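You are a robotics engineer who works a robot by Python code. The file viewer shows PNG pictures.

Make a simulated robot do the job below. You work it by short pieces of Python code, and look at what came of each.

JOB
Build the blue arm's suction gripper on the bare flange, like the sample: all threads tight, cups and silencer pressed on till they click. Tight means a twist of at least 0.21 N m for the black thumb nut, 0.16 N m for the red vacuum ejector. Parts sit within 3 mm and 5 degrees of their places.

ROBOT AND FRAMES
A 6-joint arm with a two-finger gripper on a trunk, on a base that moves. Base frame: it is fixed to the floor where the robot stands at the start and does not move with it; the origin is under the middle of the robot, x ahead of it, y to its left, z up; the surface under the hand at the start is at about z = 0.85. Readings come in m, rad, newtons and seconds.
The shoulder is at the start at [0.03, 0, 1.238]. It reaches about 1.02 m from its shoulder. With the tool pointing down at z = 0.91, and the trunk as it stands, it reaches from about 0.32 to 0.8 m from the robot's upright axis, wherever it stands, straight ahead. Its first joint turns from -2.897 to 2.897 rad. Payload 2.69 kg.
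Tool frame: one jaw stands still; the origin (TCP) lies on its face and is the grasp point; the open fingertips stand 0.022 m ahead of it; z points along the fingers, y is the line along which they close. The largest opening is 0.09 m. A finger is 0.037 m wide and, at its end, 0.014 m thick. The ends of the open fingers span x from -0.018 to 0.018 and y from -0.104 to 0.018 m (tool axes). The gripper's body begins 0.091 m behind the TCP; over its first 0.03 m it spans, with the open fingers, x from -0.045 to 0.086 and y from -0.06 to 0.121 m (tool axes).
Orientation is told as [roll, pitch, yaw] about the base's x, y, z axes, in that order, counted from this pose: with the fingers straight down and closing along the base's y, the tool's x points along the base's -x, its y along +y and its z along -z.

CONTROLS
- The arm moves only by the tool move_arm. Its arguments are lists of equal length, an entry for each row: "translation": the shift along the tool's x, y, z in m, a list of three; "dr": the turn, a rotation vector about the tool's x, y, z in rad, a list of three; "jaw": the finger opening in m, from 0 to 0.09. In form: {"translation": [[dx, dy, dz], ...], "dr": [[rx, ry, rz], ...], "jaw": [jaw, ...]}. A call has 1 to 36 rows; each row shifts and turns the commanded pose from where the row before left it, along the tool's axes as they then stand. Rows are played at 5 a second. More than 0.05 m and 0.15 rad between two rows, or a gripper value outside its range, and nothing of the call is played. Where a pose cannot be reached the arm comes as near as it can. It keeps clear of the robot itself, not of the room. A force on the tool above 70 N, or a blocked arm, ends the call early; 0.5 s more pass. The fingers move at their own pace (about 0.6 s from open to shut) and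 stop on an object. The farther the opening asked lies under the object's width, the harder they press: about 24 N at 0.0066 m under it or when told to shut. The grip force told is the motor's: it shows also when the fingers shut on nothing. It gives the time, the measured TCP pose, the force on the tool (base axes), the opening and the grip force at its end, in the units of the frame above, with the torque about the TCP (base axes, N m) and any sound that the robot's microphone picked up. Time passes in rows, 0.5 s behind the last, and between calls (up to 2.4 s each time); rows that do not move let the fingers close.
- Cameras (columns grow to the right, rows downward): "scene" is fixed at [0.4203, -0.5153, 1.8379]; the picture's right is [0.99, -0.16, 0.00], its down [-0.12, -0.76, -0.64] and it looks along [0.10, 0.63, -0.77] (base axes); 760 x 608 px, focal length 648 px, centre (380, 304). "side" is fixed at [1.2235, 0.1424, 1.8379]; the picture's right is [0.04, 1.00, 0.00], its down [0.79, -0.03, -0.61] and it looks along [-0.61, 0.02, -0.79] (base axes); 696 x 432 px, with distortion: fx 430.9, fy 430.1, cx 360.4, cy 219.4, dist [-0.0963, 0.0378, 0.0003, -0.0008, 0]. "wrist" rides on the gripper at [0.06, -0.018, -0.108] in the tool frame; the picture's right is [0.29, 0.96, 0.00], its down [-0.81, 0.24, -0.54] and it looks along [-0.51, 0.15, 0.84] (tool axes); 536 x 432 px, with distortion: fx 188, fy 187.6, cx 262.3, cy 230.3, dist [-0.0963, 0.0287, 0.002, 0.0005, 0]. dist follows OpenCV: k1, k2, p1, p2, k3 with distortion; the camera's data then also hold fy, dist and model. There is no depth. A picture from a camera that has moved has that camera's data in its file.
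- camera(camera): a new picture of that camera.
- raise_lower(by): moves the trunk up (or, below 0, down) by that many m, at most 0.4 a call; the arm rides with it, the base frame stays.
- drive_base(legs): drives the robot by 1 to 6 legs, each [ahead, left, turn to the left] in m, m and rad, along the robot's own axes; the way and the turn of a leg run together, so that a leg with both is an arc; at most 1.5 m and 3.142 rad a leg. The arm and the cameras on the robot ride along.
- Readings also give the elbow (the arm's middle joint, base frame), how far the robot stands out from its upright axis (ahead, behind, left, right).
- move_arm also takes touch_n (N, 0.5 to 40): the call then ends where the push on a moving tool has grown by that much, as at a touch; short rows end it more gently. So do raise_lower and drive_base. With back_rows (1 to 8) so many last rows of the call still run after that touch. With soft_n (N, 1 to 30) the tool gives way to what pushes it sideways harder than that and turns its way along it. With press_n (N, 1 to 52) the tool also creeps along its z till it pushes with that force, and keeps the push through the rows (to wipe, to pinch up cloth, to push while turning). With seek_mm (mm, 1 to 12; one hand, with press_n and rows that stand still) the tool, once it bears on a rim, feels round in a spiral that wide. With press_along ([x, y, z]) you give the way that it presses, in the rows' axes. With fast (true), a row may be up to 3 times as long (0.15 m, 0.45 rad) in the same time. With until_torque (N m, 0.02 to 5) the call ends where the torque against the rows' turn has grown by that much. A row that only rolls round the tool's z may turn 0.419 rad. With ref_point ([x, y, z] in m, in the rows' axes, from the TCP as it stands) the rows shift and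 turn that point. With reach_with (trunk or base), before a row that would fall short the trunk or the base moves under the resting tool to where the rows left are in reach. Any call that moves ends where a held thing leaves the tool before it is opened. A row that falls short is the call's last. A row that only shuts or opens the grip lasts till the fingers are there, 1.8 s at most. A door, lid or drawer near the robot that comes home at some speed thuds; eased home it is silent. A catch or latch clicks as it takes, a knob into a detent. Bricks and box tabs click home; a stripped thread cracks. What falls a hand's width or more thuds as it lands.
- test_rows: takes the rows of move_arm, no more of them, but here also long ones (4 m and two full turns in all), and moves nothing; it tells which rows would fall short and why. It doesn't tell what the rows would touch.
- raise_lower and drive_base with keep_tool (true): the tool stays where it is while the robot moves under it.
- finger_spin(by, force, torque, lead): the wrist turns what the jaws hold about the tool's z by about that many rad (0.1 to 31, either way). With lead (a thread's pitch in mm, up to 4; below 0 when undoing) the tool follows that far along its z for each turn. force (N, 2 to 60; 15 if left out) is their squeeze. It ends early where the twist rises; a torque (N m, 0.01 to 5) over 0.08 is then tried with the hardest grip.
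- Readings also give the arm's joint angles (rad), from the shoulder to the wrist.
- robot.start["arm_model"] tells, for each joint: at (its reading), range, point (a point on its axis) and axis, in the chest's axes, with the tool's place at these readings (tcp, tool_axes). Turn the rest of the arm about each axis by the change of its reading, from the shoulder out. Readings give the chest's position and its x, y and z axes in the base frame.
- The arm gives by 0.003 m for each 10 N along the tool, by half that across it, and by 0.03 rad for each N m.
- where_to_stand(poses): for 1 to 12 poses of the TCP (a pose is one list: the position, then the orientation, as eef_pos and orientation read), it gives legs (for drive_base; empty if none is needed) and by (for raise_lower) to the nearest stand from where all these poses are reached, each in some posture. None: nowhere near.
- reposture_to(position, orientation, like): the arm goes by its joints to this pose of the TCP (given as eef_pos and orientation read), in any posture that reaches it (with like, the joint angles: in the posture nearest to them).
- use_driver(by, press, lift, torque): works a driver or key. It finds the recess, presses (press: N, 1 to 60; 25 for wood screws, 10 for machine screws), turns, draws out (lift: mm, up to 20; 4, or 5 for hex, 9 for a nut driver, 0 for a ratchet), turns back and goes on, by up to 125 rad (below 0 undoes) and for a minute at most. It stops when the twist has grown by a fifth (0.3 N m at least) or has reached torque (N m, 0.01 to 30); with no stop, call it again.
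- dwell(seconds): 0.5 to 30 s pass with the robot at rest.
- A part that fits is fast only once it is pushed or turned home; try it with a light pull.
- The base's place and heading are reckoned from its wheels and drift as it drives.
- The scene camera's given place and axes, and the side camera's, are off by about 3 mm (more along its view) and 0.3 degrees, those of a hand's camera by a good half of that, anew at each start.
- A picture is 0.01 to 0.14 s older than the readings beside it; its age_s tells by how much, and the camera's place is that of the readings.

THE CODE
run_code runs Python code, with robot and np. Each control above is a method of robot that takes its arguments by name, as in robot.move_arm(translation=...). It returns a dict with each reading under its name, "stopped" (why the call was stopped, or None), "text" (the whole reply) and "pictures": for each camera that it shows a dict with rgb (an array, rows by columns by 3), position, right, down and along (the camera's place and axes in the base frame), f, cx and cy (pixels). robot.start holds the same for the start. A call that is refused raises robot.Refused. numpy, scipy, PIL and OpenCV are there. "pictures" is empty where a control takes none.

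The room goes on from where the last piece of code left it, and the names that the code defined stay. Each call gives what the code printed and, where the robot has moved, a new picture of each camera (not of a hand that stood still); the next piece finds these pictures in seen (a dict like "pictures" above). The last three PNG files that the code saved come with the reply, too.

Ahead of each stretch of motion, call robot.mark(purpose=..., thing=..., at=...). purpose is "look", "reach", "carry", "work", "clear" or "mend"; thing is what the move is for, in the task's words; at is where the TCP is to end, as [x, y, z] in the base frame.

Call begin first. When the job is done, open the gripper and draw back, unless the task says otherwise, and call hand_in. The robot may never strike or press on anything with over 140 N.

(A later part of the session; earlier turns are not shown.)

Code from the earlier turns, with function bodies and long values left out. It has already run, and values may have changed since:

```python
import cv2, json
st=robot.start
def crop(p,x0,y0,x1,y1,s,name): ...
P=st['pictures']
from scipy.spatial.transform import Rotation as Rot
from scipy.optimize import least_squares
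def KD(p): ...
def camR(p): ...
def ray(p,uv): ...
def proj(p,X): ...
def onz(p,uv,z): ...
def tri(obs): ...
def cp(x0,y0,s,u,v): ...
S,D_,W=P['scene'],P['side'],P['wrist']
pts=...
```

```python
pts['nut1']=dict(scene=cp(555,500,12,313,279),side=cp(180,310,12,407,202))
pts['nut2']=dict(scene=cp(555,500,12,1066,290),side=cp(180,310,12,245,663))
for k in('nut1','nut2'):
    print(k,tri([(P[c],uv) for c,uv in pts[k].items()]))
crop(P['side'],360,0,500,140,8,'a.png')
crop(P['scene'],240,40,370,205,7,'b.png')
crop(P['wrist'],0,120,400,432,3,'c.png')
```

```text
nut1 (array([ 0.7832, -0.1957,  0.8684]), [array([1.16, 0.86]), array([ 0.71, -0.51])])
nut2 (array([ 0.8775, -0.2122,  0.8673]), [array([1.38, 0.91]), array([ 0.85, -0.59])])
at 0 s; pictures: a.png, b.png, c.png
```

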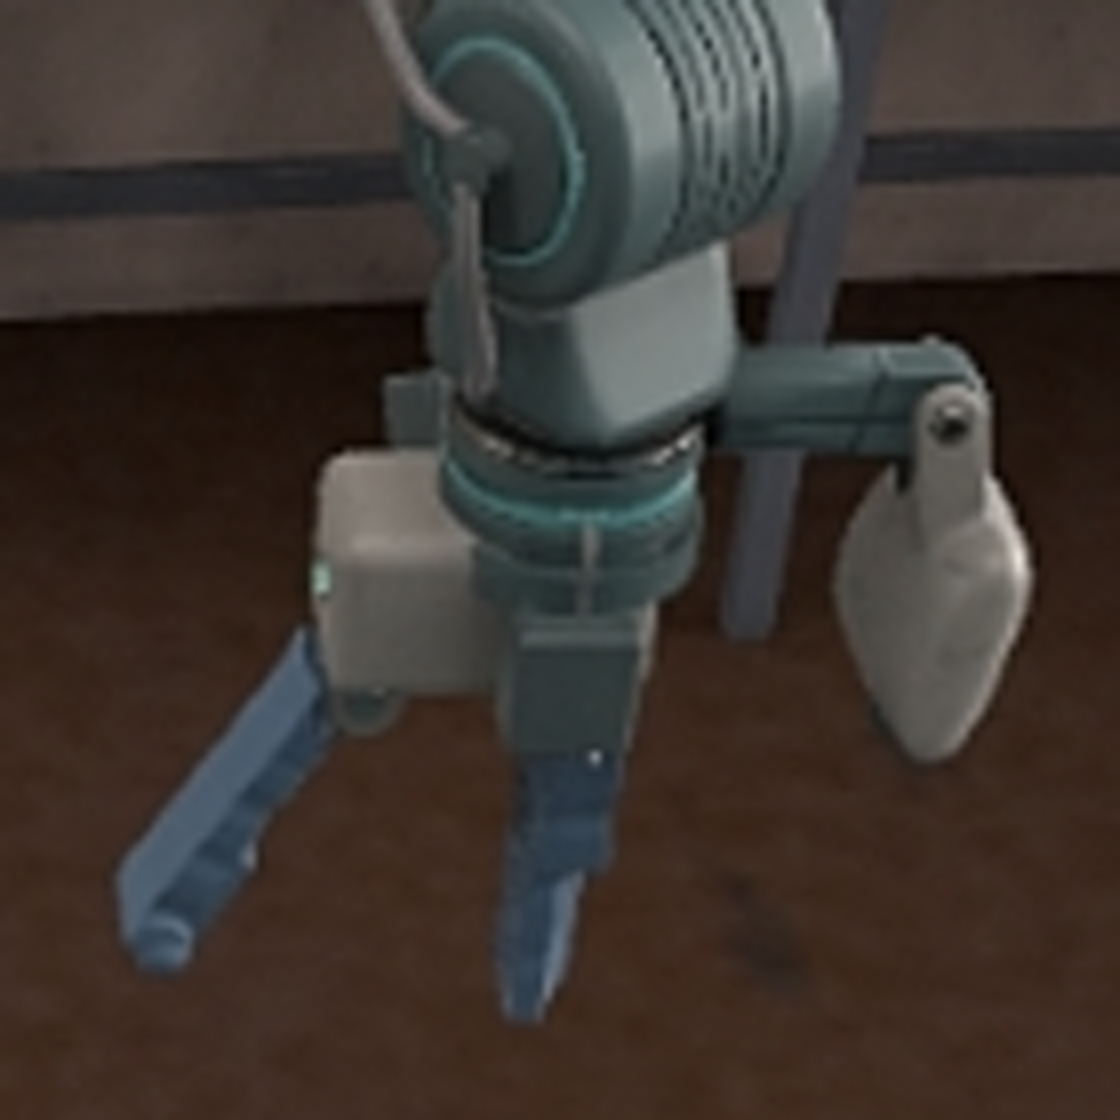

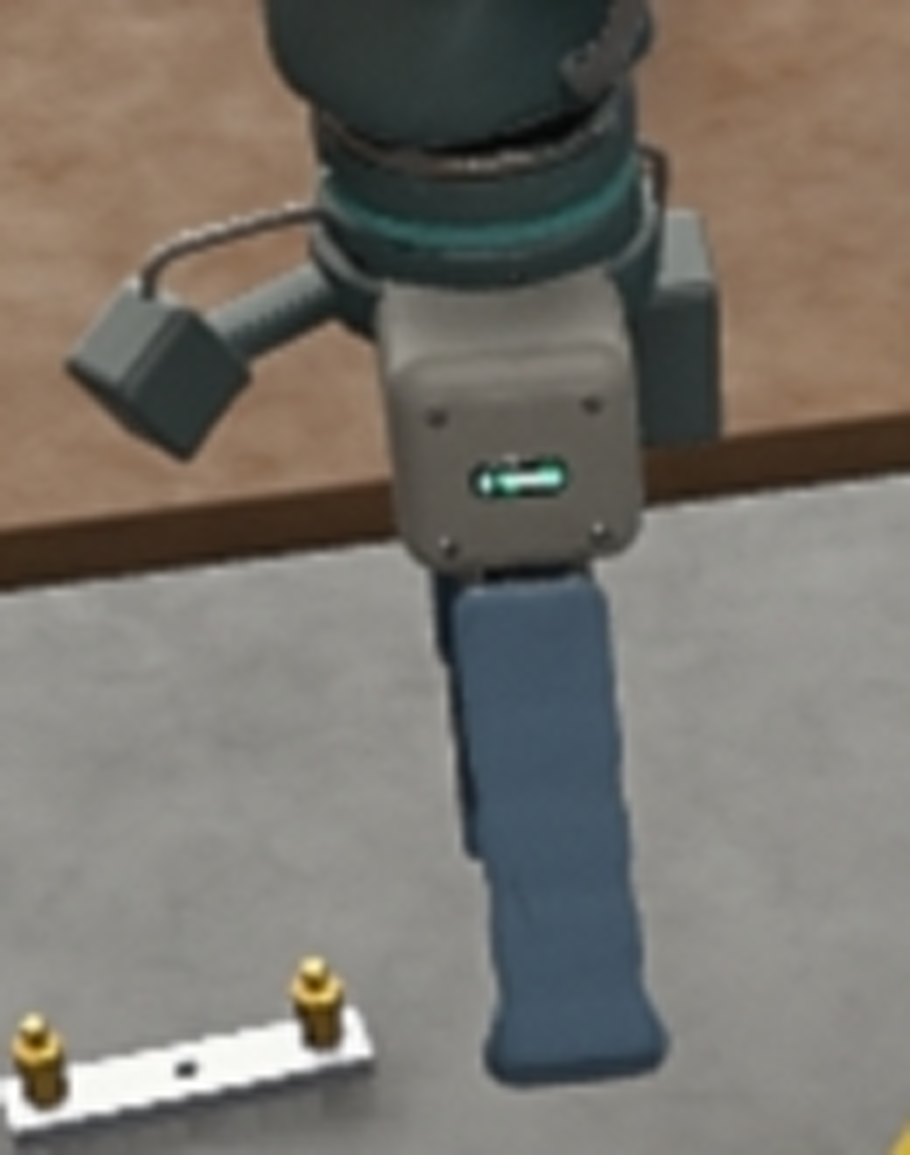

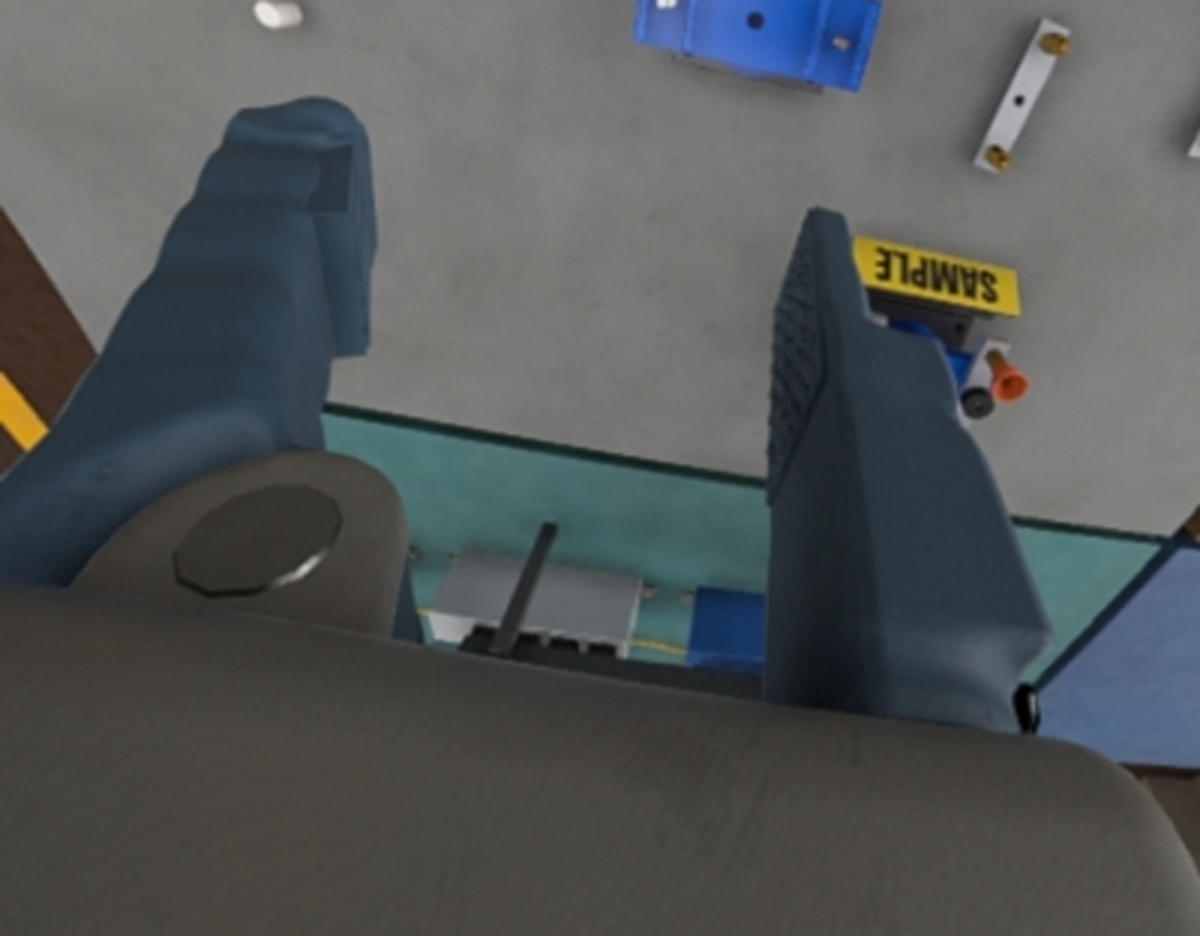

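```python
for uv in [(253,600),(240,460),(220,280),(205,130),(452,98),(735,600)]:
    print(uv,onz(S,uv,0.855))
for uv in [(174,186),(587,155),(131,401)]:
    print(uv,onz(D_,uv,0.855))
def wts(poses):
    r=robot.where_to_stand(poses=poses); print(r['text'] if isinstance(r,dict) else r)
z=0.878
wts([[0.8775,-0.2,z,0,0,0]])
wts([[0.783,-0.183,z,0,0,0]])
wts([[0.865,-0.209,z,0,0,1.33]])
wts([[0.771,-0.193,z,0,0,1.33]])
wts([[0.8775,-0.2,z,0,0,0],[0.348,0.668,z,0,0,0.16],[0.386,-0.02,0.89,0,0,0],[0.384,0.097,0.89,0,0,0],[0.424,0.232,0.95,0,0,0]])
wts([[0.8775,-0.2,z,0,0,0],[0.424,0.232,0.95,0,0,0],[0.416,0.35,0.95,0,0,0]])
crop(P['scene'],0,290,300,608,4,'a.png')
crop(P['side'],220,0,400,200,5,'b.png')
```

```text
(253, 600) [ 0.2845 -0.2211  0.855 ]
(240, 460) [0.2716 0.0011 0.855 ]
(220, 280) [0.2414 0.4091 0.855 ]
(205, 130) [0.2066 0.9345 0.855 ]
(452, 98) [0.8604 0.9736 0.855 ]
(735, 600) [ 0.9648 -0.3325  0.855 ]
(174, 186) [ 0.3042 -0.4082  0.855 ]
(587, 155) [0.2105 0.9462 0.855 ]
(131, 401) [ 0.9555 -0.3613  0.855 ]
legs: [[0.525, 0.3, 0.0]]
by: -0.3
legs: [[0.15, -0.075, 0.0]]
by: 0.1
legs: [[0.525, 0.3, 0.0]]
by: -0.3
legs: [[0.15, -0.075, 0.0]]
by: 0.1
legs: [[0.525, 0.375, 0.0]]
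by: -0.3
legs: [[0.15, -0.075, 0.0]]
by: 0.1
at 0 s; pictures: scene, wrist, side, a.png, b.png
```

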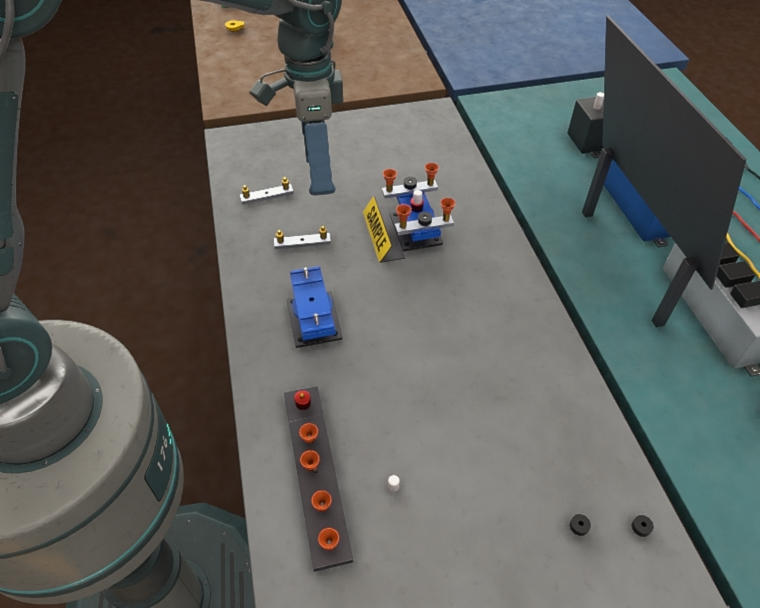

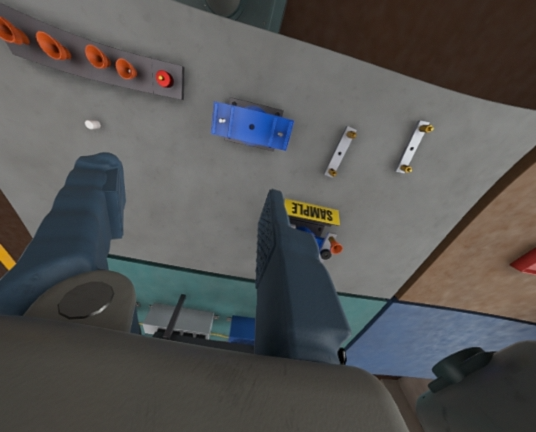

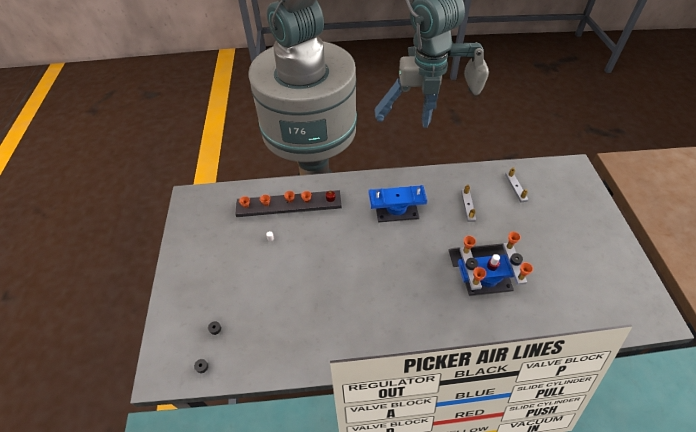

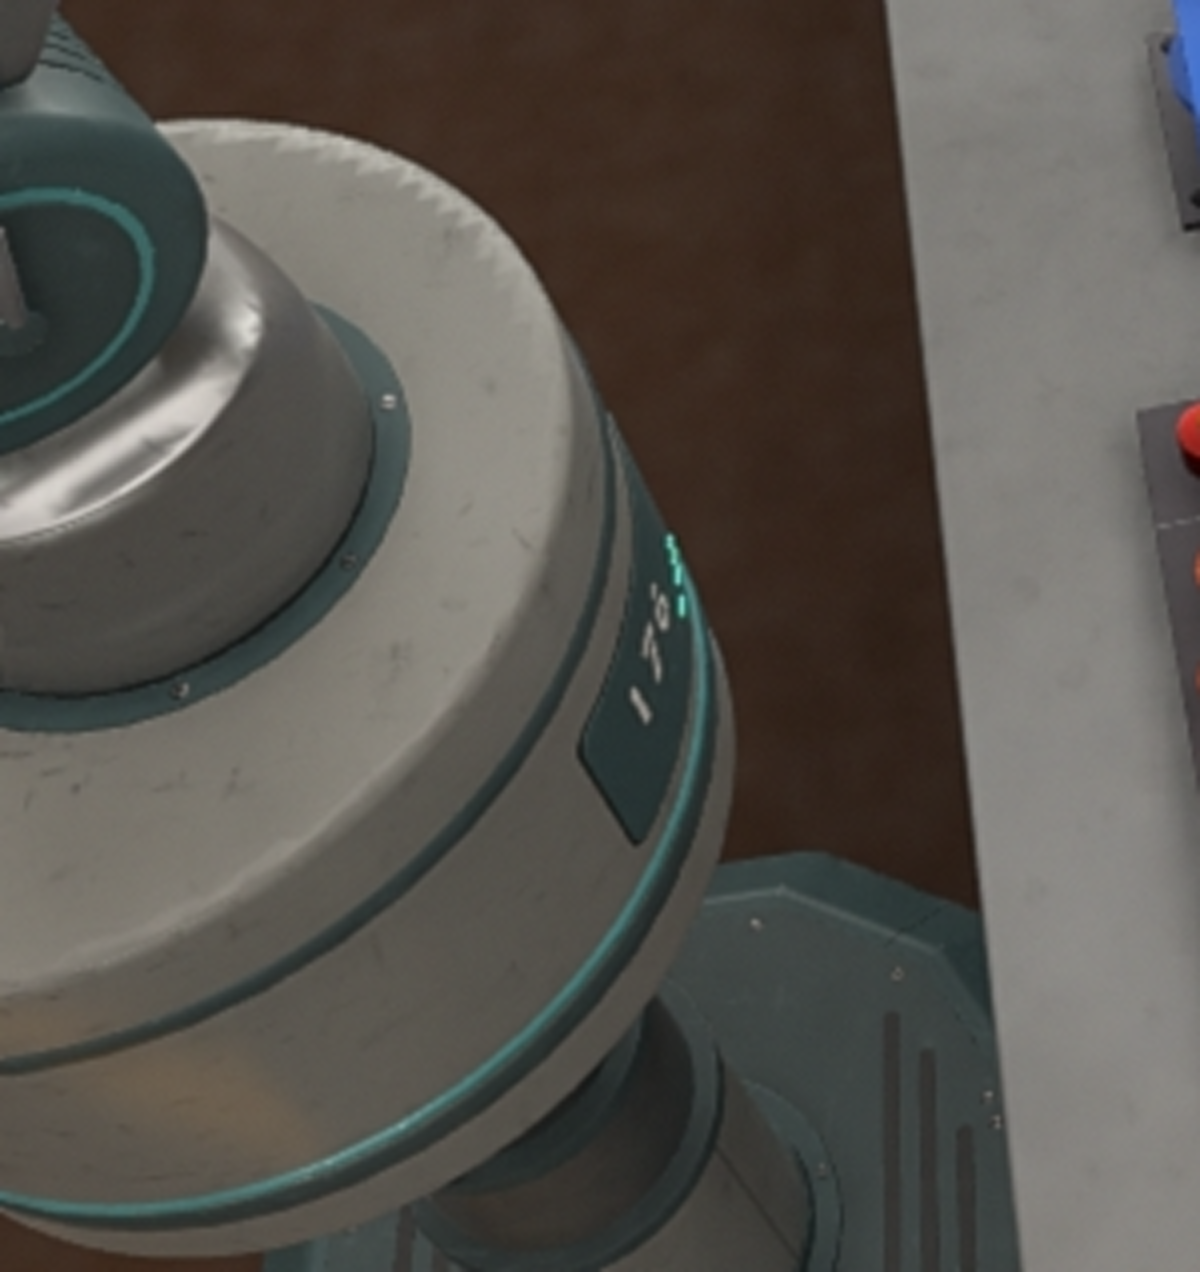

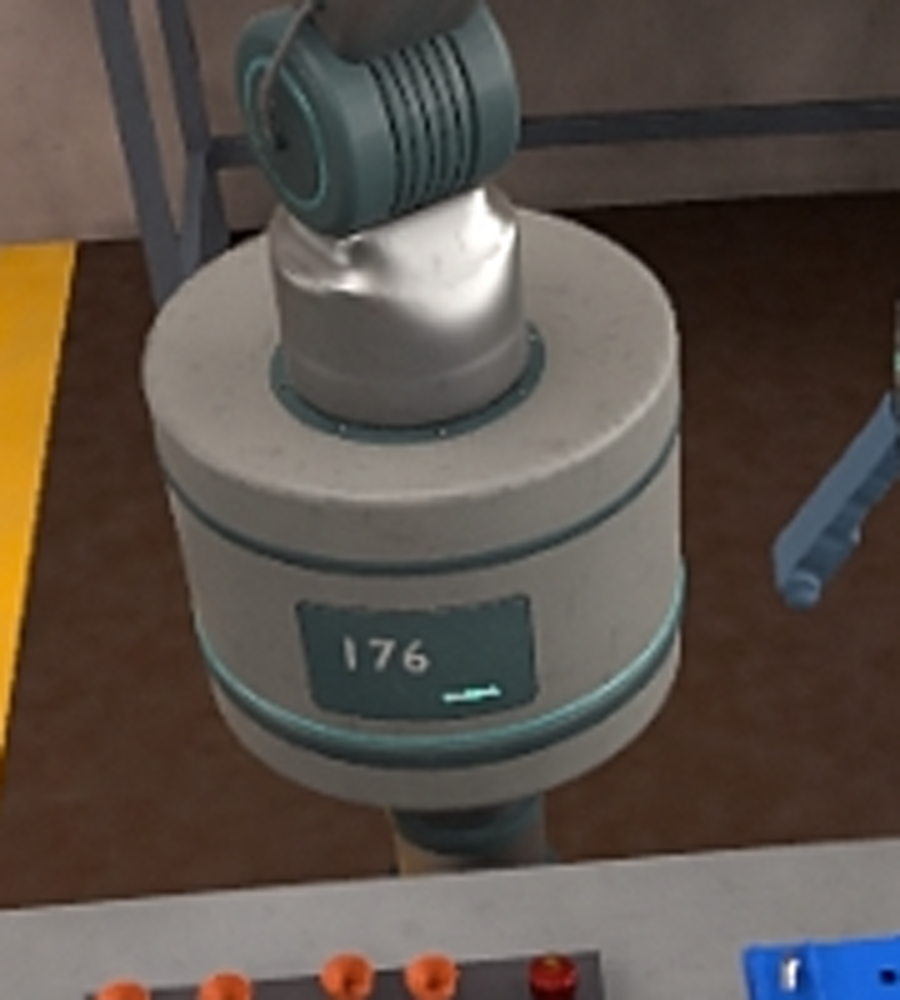

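```python
from scipy.interpolate import CubicSpline, PchipInterpolator
R0=np.diag([-1.,1,-1])
def Rof(o): return Rot.from_euler('xyz',o).as_matrix()@R0
def Ryaw(y): return Rof([0,0,y])
class St: pass
cur=St(); cur.r=robot.start; cur.jaw=0.09
LOG=[]
def upd(r,show=True):
    cur.r=r; LOG.append({k:v for k,v in r.items() if k!='pictures'})
    if show:
        skip=('elbow','stands out','chest','trunk travel')
        print(' | '.join(l for l in r['text'].split('\n') if not l.startswith(skip)))
    return r
def pose(): return np.array(cur.r['eef_pos'],float),Rof(cur.r['orientation'])
def rows_from(ps,Rs,p0,Rc):
    T=[];Dr=[];p=p0.copy();R=Rc.copy()
    for q,Q in zip(ps,Rs):
        T.append((R.T@(q-p)).tolist()); Dr.append(Rot.from_matrix(R.T@Q).as_rotvec().tolist()); p=q;R=Q
    return T,Dr
def smooth_path(way,rad=0.04):
    way=[np.array(w,float) for w in way]; out=[way[0]]
    for i in range(1,len(way)-1):
        a,b,c=way[i-1],way[i],way[i+1]
        l1=np.linalg.norm(b-a);l2=np.linalg.norm(c-b)
        r1=min(rad,l1*.5);r2=min(rad,l2*.5)
        s=b+(a-b)/l1*r1;e=b+(c-b)/l2*r2
        for t in np.linspace(0,1,15): out.append((1-t)**2*s+2*t*(1-t)*b+t*t*e)
    out.append(way[-1]); out=np.array(out)
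    s=np.r_[0,np.cumsum(np.linalg.norm(np.diff(out,axis=0),axis=1))]
    return out,s
def plan(way,R1=None,jaw=None,v=0.04,w=0.13,rad=0.04,rot_span=(0,1),jaw_span=(0,1),nmin=2,start=None,hold=0):
    p0,Rc=start if start is not None else pose()
    if R1 is None: R1=Rc
    pth,s=smooth_path([p0]+list(way),rad); L=s[-1]
    rv=Rot.from_matrix(R1@Rc.T).as_rotvec()
    n=nmin
    while True:
        t=np.arange(1,n+1)/n
        a=min(0.5,max(0.25,2.0/n))
        u=np.where(t<a,t*t/(2*a),np.where(t>1-a,1-a-(1-t)**2/(2*a),t-a/2))/(1-a)
        ps=np.c_[[np.interp(u*L,s,pth[:,k]) for k in range(3)]].T
        ur=np.clip((u-rot_span[0])/(rot_span[1]-rot_span[0]),0,1)
        Rs=[Rot.from_rotvec(rv*x).as_matrix()@Rc for x in ur]
        T,Dr=rows_from(ps,Rs,p0,Rc)
        if (np.linalg.norm(T,axis=1).max()<=v and np.linalg.norm(Dr,axis=1).max()<=w) or n>=36-hold: break
        n+=1
    j1=cur.jaw if jaw is None else jaw
    uj=np.clip((u-jaw_span[0])/(jaw_span[1]-jaw_span[0]),0,1)
    J=(cur.jaw+(j1-cur.jaw)*uj).tolist()
    for _ in range(hold): T.append([0,0,0]);Dr.append([0,0,0]);J.append(j1)
    return dict(translation=T,dr=Dr,jaw=J)
def go(way,R1=None,jaw=None,extra={},**k):
    rows=plan(way,R1,jaw,**k)
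    r=robot.move_arm(**rows,**extra); cur.jaw=rows['jaw'][-1]
    return upd(r)
def grip(j,n=1):
    r=robot.move_arm(translation=[[0,0,0]]*n,dr=[[0,0,0]]*n,jaw=[j]*n); cur.jaw=j
    return upd(r)
SHOTS={}
def shot(name,cams=('wrist',),n=3):
    out={}
    for c in cams:
        ims=[]
        for i in range(n):
            r=robot.camera(camera=c); p=dict(r['pictures'][c]); ims.append(p['rgb'].astype(float))
        p['rgb']=np.clip(np.mean(ims,0)+.5,0,255).astype(np.uint8); out[c]=p
    out['eef']=np.array(cur.r['eef_pos']);out['ori']=np.array(cur.r['orientation']);out['open']=cur.r['opening']
    SHOTS[name]=out; return out
SHOTS['start']=dict(P,eef=np.array(st['eef_pos']),ori=np.array(st['orientation']),open=0.09)
# bar size
for nm,uv in dict(a=(885,213),b=(942,237),c=(797,527),d=(750,503)).items(): print(nm,onz(W,cp(200,90,6,*uv),0.8627))
for nm,uv in dict(a=(263,439),b=(600,407),c=(605,455),d=(266,487)).items(): print(nm,onz(S,cp(230,165,6,*uv),0.8627))
tgt=[0.416,0.492+0.015,0.93]
rows=plan([[0.416,0.507,1.02],tgt],Ryaw(-0.02),0.034,rad=0.08)
print(len(rows['jaw']),robot.test_rows(**rows)['text'])
robot.mark(purpose='reach',thing='first cup bar',at=tgt)
r=go([[0.416,0.507,1.02],tgt],Ryaw(-0.02),0.034,rad=0.08)
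s=shot('hovA',('wrist','side','scene'))
crop(s['wrist'],130,80,400,300,5,'a.png')
crop(s['side'],420,100,560,230,8,'b.png')
```

```text
a [0.3554 0.4799 0.8627]
b [0.3557 0.5048 0.8627]
c [0.4751 0.5029 0.8627]
d [0.472  0.4791 0.8627]
a [0.3564 0.5065 0.8627]
b [0.477  0.5033 0.8627]
c [0.476  0.4787 0.8627]
d [0.356  0.4821 0.8627]
13 every row is in reach
time: 3.8 | eef_pos: [0.4146, 0.5044, 0.9318] | orientation: [0.001, 0.001, -0.02] | wrist_force: [0.1, -0.5, 0.0] | wrist_torque: [-0.04, 0.0, 0.04] | opening: 0.0342 | grasp_force: 0.1 | joint angles: [-0.922, 0.977, 0.0, 1.463, 0.0, 0.698, 0.942] | joints allow a turn about the tool's z of: [2.094, -3.84] | robot x, y, heading: [0.0002, -0.0005, -0.002]
at 4 s; pictures: scene, wrist, side, a.png, b.png
```

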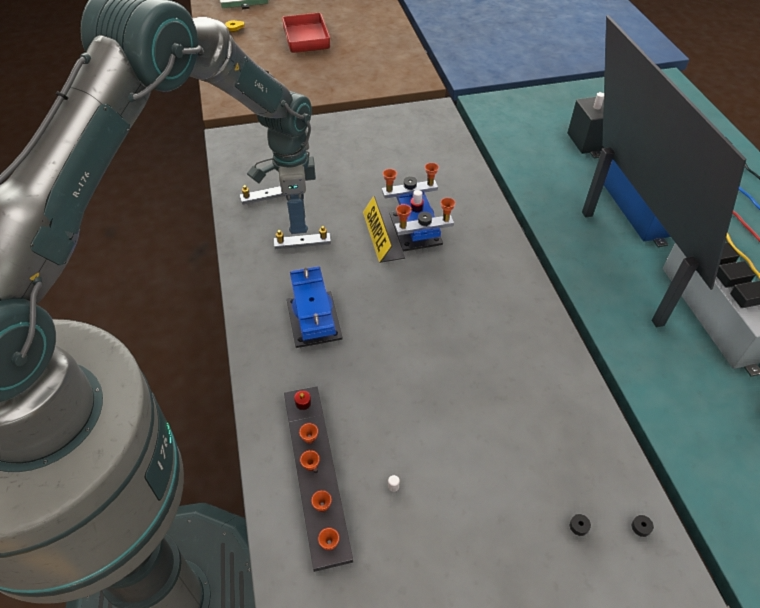

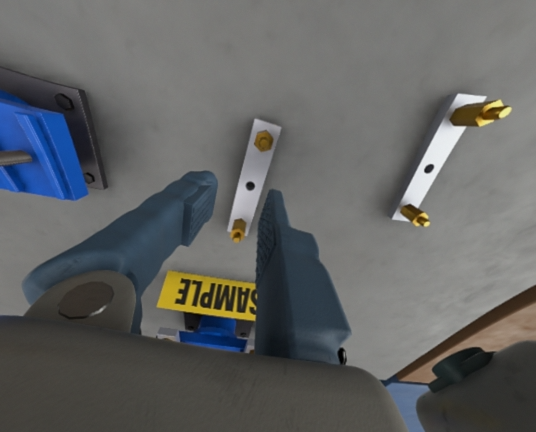

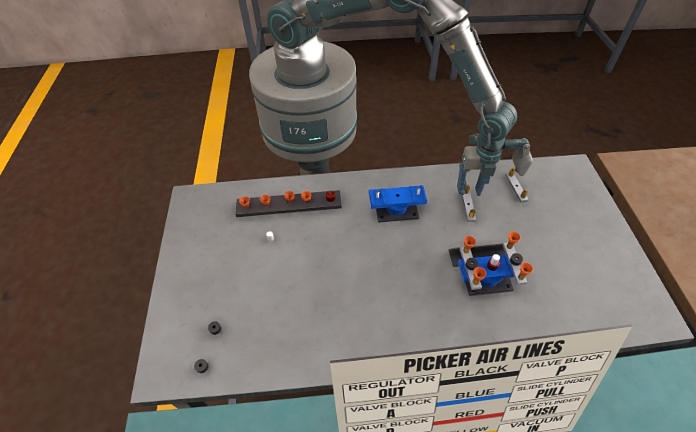

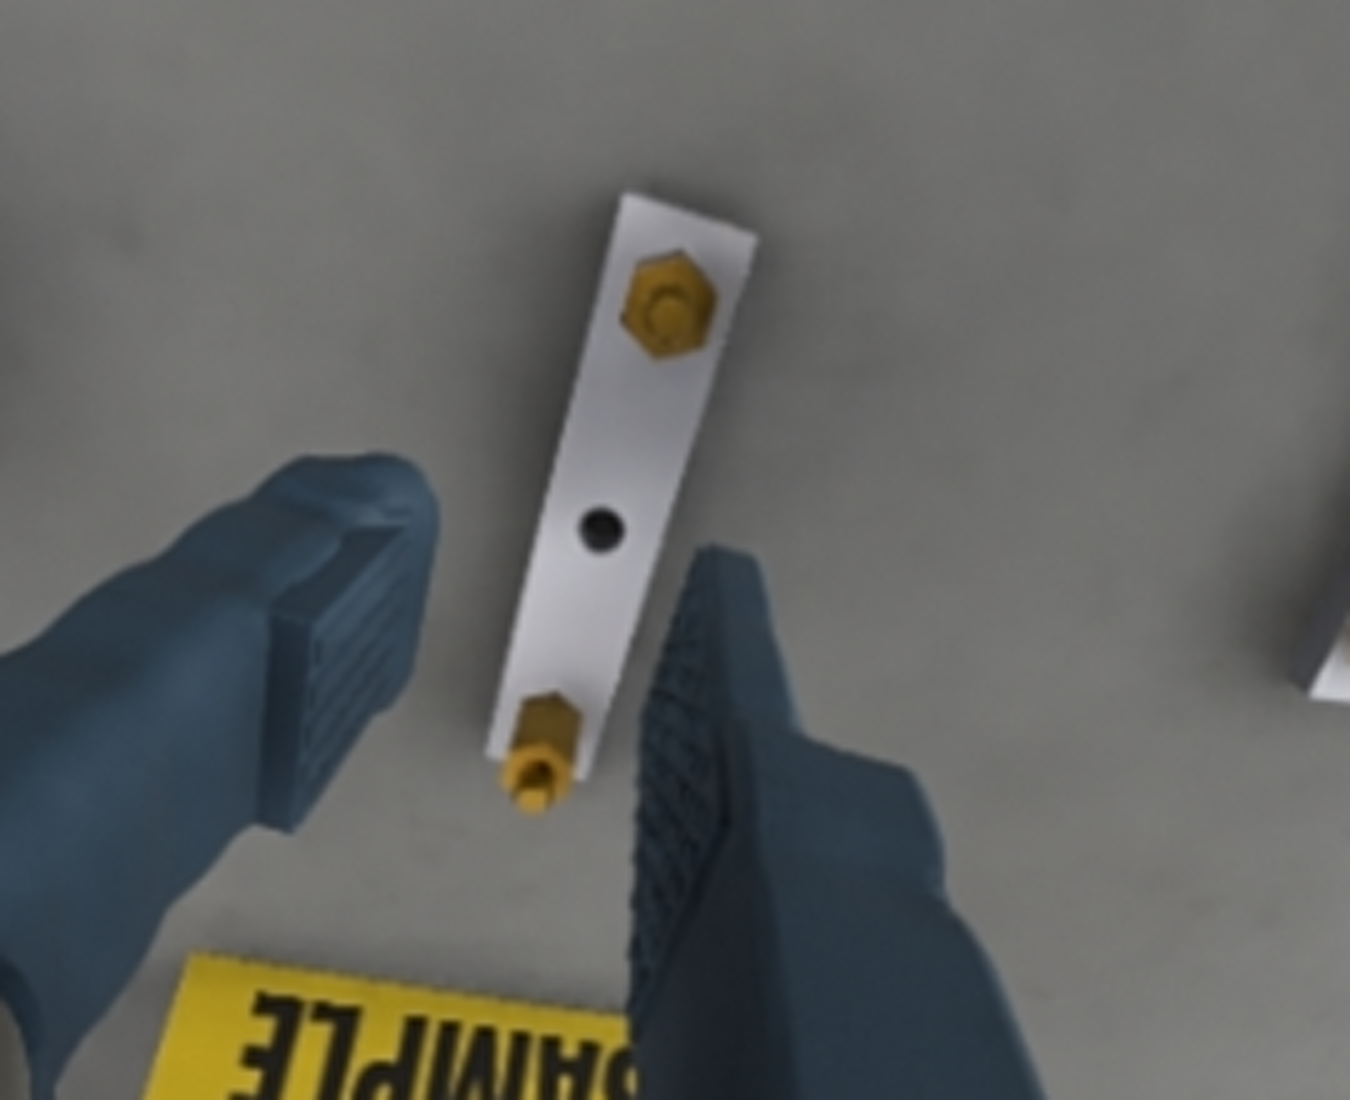

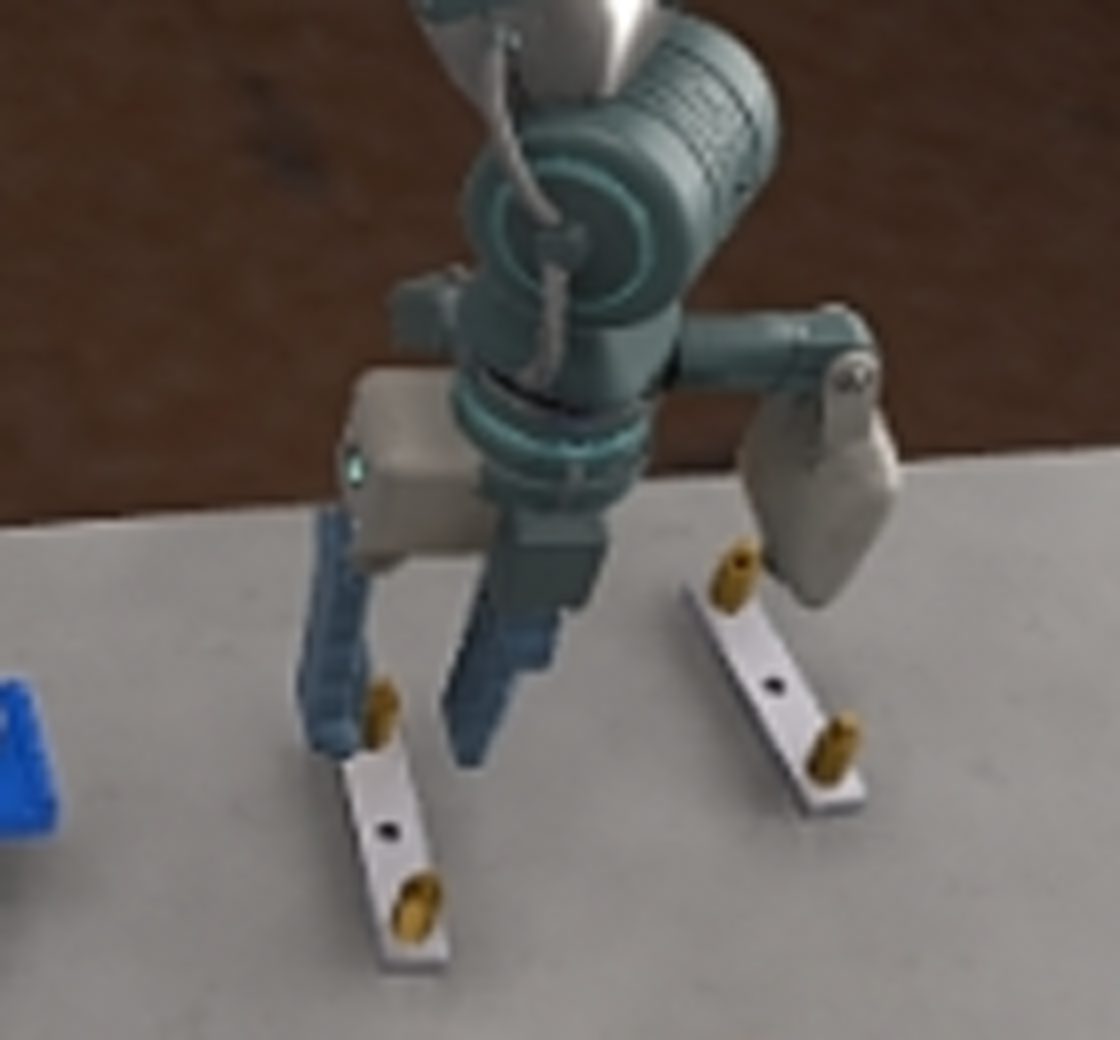

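```python
r=robot.camera(camera='wrist'); print(r['text']); print(r.keys())
print(s['wrist']['position'], seen['wrist']['position'])
crop(s['wrist'],160,160,330,290,8,'a.png')
crop(s['wrist'],380,80,525,240,7,'b.png')
crop(s['wrist'],0,55,125,215,7,'c.png')
```

```text
taken
dict_keys(['stopped', 'text', 'taken', 'pictures'])
[0.355  0.488  1.0391] [0.355  0.488  1.0391]
at 4 s; pictures: a.png, b.png, c.png
```

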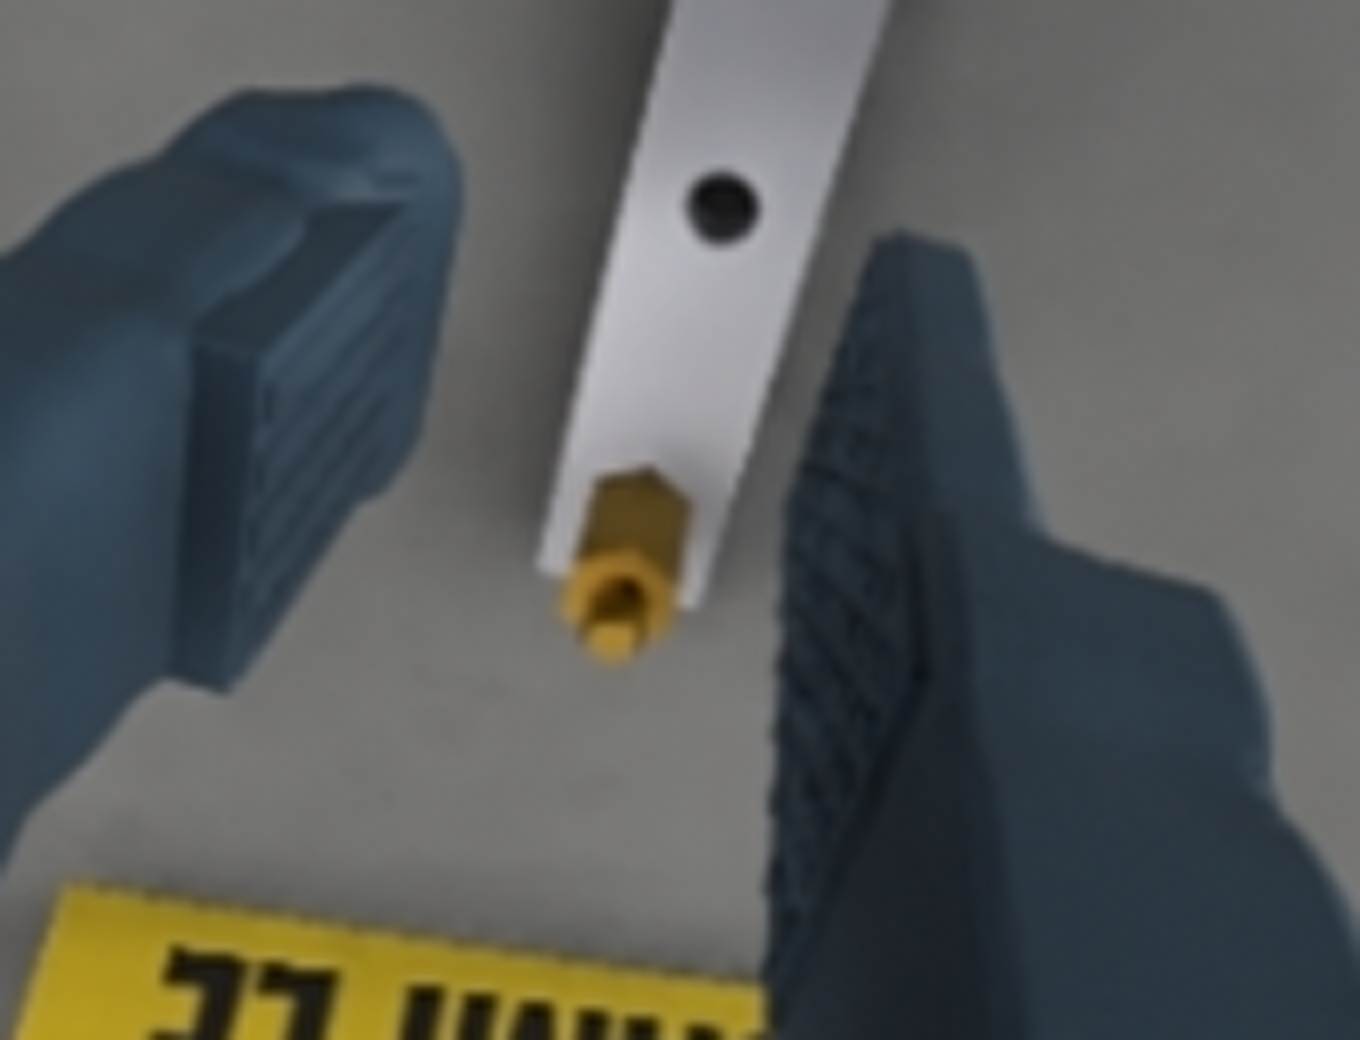

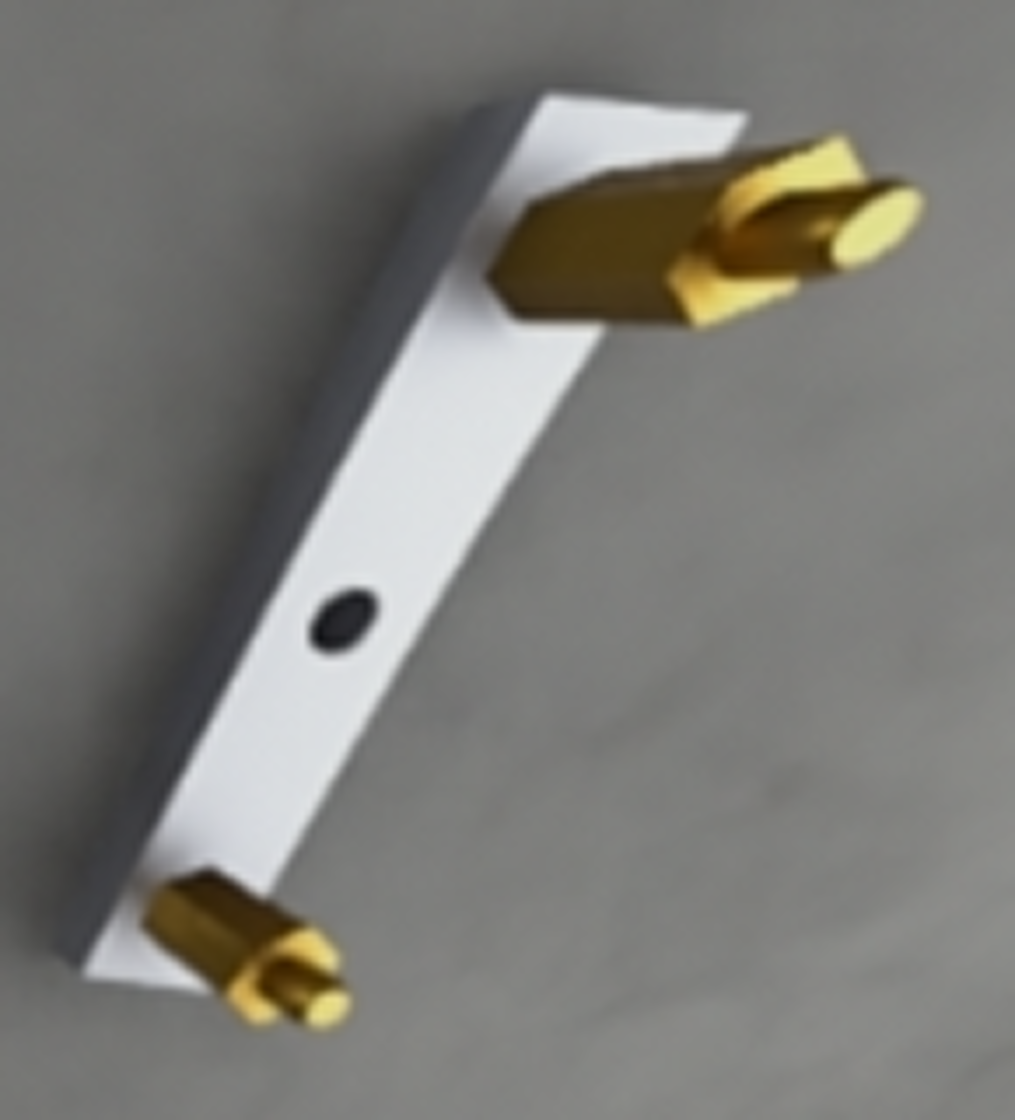

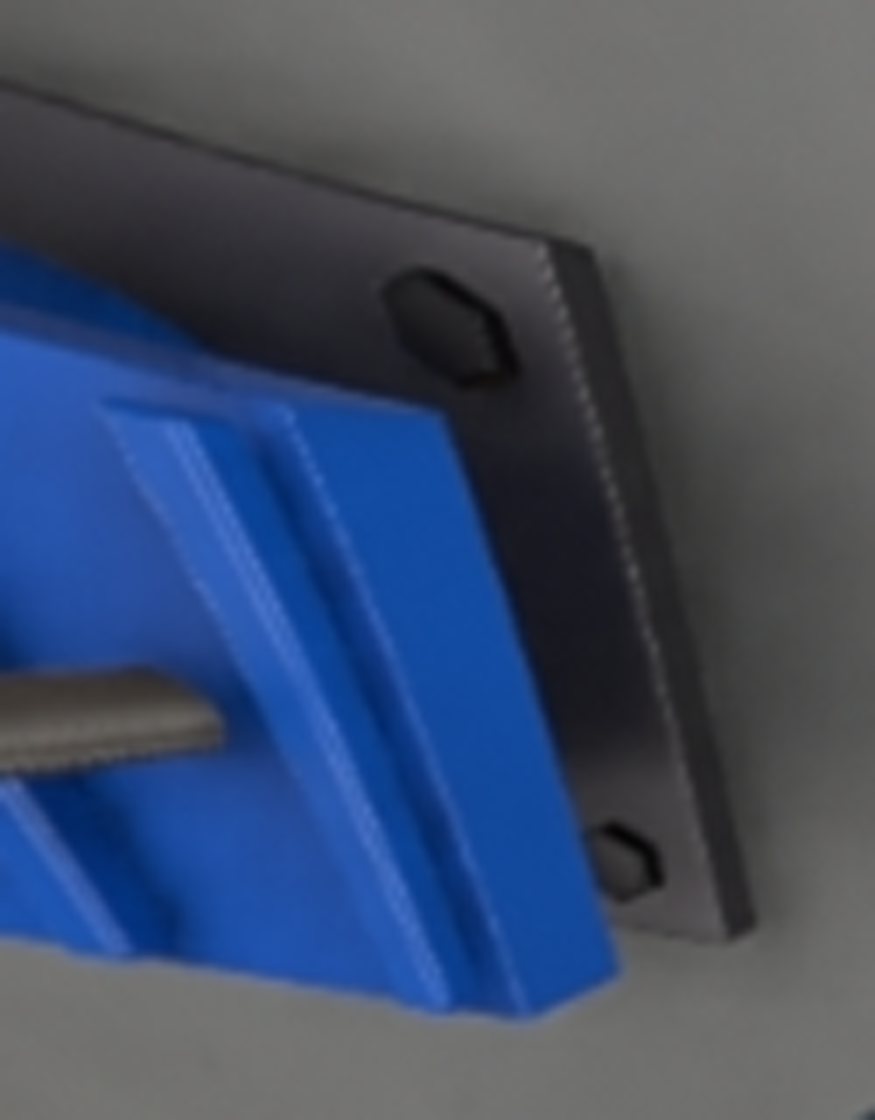

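```python
OBS=[]  # (landmark, shot, cam, uv, sigma)
for k,v in pts.items():
    for c,uv in v.items():
        sg=0.25 if k in('barA','barB','hole','nut1','nut2') else 0.5
        OBS.append((k,'start',c,uv,sg))
def add(k,sh,c,uv,sg=0.3): OBS.append((k,sh,c,np.array(uv,float),sg))
add('barA','hovA','wrist',cp(160,160,8,722,207),.2)
add('barB','hovA','wrist',cp(380,80,7,344,621),.2)
add('A1','hovA','wrist',cp(130,80,5,668,314))
add('A2','hovA','wrist',cp(160,160,8,610,640))
add('B1','hovA','wrist',cp(380,80,7,877,227))
add('B2','hovA','wrist',cp(380,80,7,327,1006))
for nm,a,b in [('Aa',(885,213),(624,191)),('Ab',(942,237),(758,237)),('Ac',(797,527),(586,780)),('Ad',(750,503),(485,755))]:
    add(nm,'start','wrist',cp(200,90,6,*a),.6); add(nm,'hovA','wrist',cp(130,80,5,*b),.4)
for nm,a,b in [('Ba',(1320,181),(546,93)),('Bb',(1381,193),(750,115)),('Bd',(1176,490),(82,975))]:
    add(nm,'start','wrist',cp(200,90,6,*a),.6); add(nm,'hovA','wrist',cp(380,80,7,*b),.4)
add('fb2','hovA','wrist',cp(0,55,7,538,238),.5); add('fb2','start','wrist',cp(200,90,6,501,121),.6); add('fb2','start','scene',cp(230,165,6,338,803),.7)
add('fc1','hovA','wrist',cp(0,55,7,281,402),.7); add('fc1','start','wrist',cp(200,90,6,566,182),.6); add('fc1','start','scene',cp(230,165,6,360,637),.7); add('fc1','start','side',cp(360,160,8,508,199),.7)
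add('fc2','hovA','wrist',cp(0,55,7,526,1020),.7); add('fc2','start','wrist',cp(200,90,6,517,367),.6); add('fc2','start','scene',cp(230,165,6,538,606),.7)
def corr(p,x):
    q=dict(p); R=camR(p)
    q['position']=np.array(p['position'])+R.T@x[:3]
    R2=Rot.from_rotvec(x[3:6]).as_matrix()@R
    q['right'],q['down'],q['along']=R2
    if len(x)>6: q['cx']=p['cx']+x[6]; q['cy']=p['cy']+x[6]
    return q
CAL={c:np.zeros(7) for c in('scene','side','wrist')}
LM={}
def bundle(verbose=True,extra=None):
    names=sorted({o[0] for o in OBS}); shots=sorted({o[1] for o in OBS if o[2]=='wrist'})
    for k in names:
        if k not in LM: LM[k]=tri([(SHOTS[o[1]][o[2]],o[3]) for o in OBS if o[0]==k])[0]
    cams=['scene','side','wrist']
    x0=np.r_[np.concatenate([CAL[c] for c in cams]),np.zeros(6*len(shots)),np.concatenate([LM[k] for k in names])]
    grp={}
    for i,o in enumerate(OBS): grp.setdefault((o[1] if o[2]=='wrist' else 'start',o[2]),[]).append(o)
    def unpack(x):
        C={c:x[7*i:7*i+7] for i,c in enumerate(cams)}
        Sx={s:x[21+6*i:27+6*i] for i,s in enumerate(shots)}
        L=dict(zip(names,x[21+6*len(shots):].reshape(-1,3)))
        return C,Sx,L
    def res(x,rep=False):
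        C,Sx,L=unpack(x); out=[]
        for (sh,c),os in grp.items():
            p=corr(SHOTS[sh][c],C[c])
            if c=='wrist': p=corr(p,Sx[sh])
            e=proj(p,[L[o[0]] for o in os])-np.array([o[3] for o in os])
            if rep:
                for o,ee in zip(os,e):
                    if np.abs(ee).max()>2*o[4]: print('  big',o[0],sh,c,ee)
            out.append((e/np.array([o[4] for o in os])[:,None]).ravel())
        for c in cams:
            k=0.6 if c=='wrist' else 1
            out.append(C[c][:6]/(k*np.array([.002,.002,.004,.0035,.0035,.0035]))); out.append([(C[c][6]+.25)/.25])
        for s_ in shots: out.append(Sx[s_]/np.array([.0003]*3+[.001]*3))
        if extra: out.append(extra(L))
        return np.concatenate(out)
    sol=least_squares(res,x0,x_scale='jac',loss='soft_l1',f_scale=2)
    C,Sx,L=unpack(sol.x); CAL.update(C); LM.update(L); res(sol.x,True)
    cov=np.linalg.inv(sol.jac.T@sol.jac); sd=unpack(np.sqrt(np.diag(cov)))
    print('cost',sol.cost,len(sol.fun)-len(x0))
    for c in cams: print(c,C[c],sd[0][c])
    if verbose:
        for k in names: print(k,L[k],sd[2][k])
    return Sx
bundle()
def cal(sh,c='wrist'): return corr((SHOTS[sh] if isinstance(sh,str) else sh)[c],CAL[c])
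def toolcam(sh):
    sh=SHOTS[sh] if isinstance(sh,str) else sh
    p=cal(sh); R=Rof(sh['ori']); q=dict(p)
    q['position']=R.T@(p['position']-sh['eef'])
    for k in('right','down','along'): q[k]=R.T@p[k]
    return q
tc=toolcam('hovA'); print(tc['position'])
def onplane(p,uv,ax,val):
    o,d=ray(p,uv); return o+d*(val-o[ax])/d[ax]
for uv in [(880,238),(900,232),(790,490),(925,660),(910,520),(765,900),(770,1010)]:
    print('fixed',uv,onplane(tc,cp(160,160,8,*uv),1,0))
```

```text
cost 16.60058111152267 97
scene [ 0.0004  0.     -0.0022  0.0011 -0.0011  0.0016 -0.2489] [0.0017 0.0017 0.0027 0.0015 0.0016 0.002  0.2472]
side [ 0.      0.0005  0.0041  0.0013  0.0004 -0.0004 -0.2697] [0.0017 0.0018 0.0024 0.0019 0.0016 0.0018 0.2454]
wrist [ 0.0001  0.0001 -0.0008  0.0024  0.0031 -0.0006 -0.2143] [0.0011 0.0011 0.002  0.0019 0.0018 0.0015 0.2158]
A1 [0.372  0.4931 0.8902] [0.0015 0.0013 0.0022]
A2 [0.4642 0.4911 0.8899] [0.0016 0.0013 0.002 ]
Aa [0.3583 0.4816 0.859 ] [0.0015 0.0013 0.0038]
Ab [0.359  0.5054 0.8622] [0.0015 0.0014 0.0045]
Ac [0.4775 0.503  0.8597] [0.0023 0.0014 0.0032]
Ad [0.4748 0.4792 0.8629] [0.0021 0.0014 0.003 ]
B1 [0.3049 0.6504 0.8904] [0.0016 0.0023 0.0026]
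B2 [0.3954 0.6645 0.8906] [0.0016 0.002  0.0023]
Ba [0.294  0.6345 0.8612] [0.0031 0.0067 0.0082]
Bb [0.288  0.6643 0.8548] [0.0027 0.0059 0.0064]
Bd [0.4115 0.6566 0.8581] [0.0022 0.005  0.0056]
barA [0.4178 0.4922 0.86  ] [0.0015 0.0013 0.002 ]
barB [0.3503 0.6575 0.8598] [0.0015 0.0018 0.0024]
cup1 [0.3899 0.0146 0.8876] [0.0016 0.0014 0.0022]
cup2 [ 0.3873 -0.0349  0.8881] [0.0016 0.0015 0.0022]
cup3 [ 0.3989 -0.1052  0.888 ] [0.0017 0.0015 0.0022]
cup4 [ 0.4031 -0.1649  0.8877] [0.0018 0.0017 0.0028]
ejtip [0.3854 0.0842 0.892 ] [0.0016 0.0014 0.0023]
fb2 [0.3735 0.333  0.857 ] [0.0015 0.0015 0.0021]
fbase1 [0.4705 0.2203 0.8565] [0.0017 0.0018 0.0027]
fc1 [0.3865 0.355  0.912 ] [0.0015 0.0014 0.0019]
fc2 [0.4458 0.3592 0.9121] [0.0016 0.0014 0.002 ]
hole [0.4217 0.2774 0.9118] [0.0015 0.0013 0.002 ]
nut1 [ 0.7852 -0.1961  0.8667] [0.0019 0.0017 0.0021]
nut2 [ 0.8794 -0.2126  0.8662] [0.002  0.0018 0.0021]
scup1 [0.6166 0.5505 0.9661] [0.0017 0.0018 0.0023]
scup2 [0.7087 0.5563 0.967 ] [0.0018 0.002  0.0024]
scup3 [0.6251 0.4339 0.968 ] [0.0017 0.0018 0.0023]
scup4 [0.7167 0.4401 0.9674] [0.0017 0.0018 0.0023]
sil [ 0.515  -0.0838  0.8715] [0.0017 0.0015 0.0022]
snutM [0.6705 0.4371 0.9372] [0.0017 0.0018 0.0024]
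snutP [0.6621 0.5528 0.9374] [0.0017 0.0018 0.0023]
ssil [0.6667 0.4951 0.9532] [0.0017 0.0019 0.0024]
studM [0.4259 0.2196 0.9341] [0.0016 0.0014 0.0023]
studP [0.4177 0.3363 0.933 ] [0.0016 0.0015 0.0024]
tray1 [0.4129 0.1163 0.8611] [0.0017 0.0015 0.0024]
tray2 [0.3537 0.112  0.8625] [0.0016 0.0014 0.0024]
tray3 [ 0.4347 -0.1921  0.8626] [0.0017 0.0016 0.0022]
tray4 [ 0.3759 -0.1966  0.8629] [0.0018 0.0018 0.0029]
[ 0.0598 -0.0175 -0.108 ]
fixed (880, 238) [0.0168 0.     0.0172]
fixed (900, 232) [0.0211 0.     0.0074]
fixed (790, 490) [-0.0119  0.      0.021 ]
fixed (925, 660) [ 0.0183  0.     -0.0469]
fixed (910, 520) [ 0.0179  0.     -0.0326]
fixed (765, 900) [-0.0138  0.     -0.0332]
fixed (770, 1010) [-0.011   0.     -0.0452]
at 4 s; pictures: none, as the robot has not moved
```

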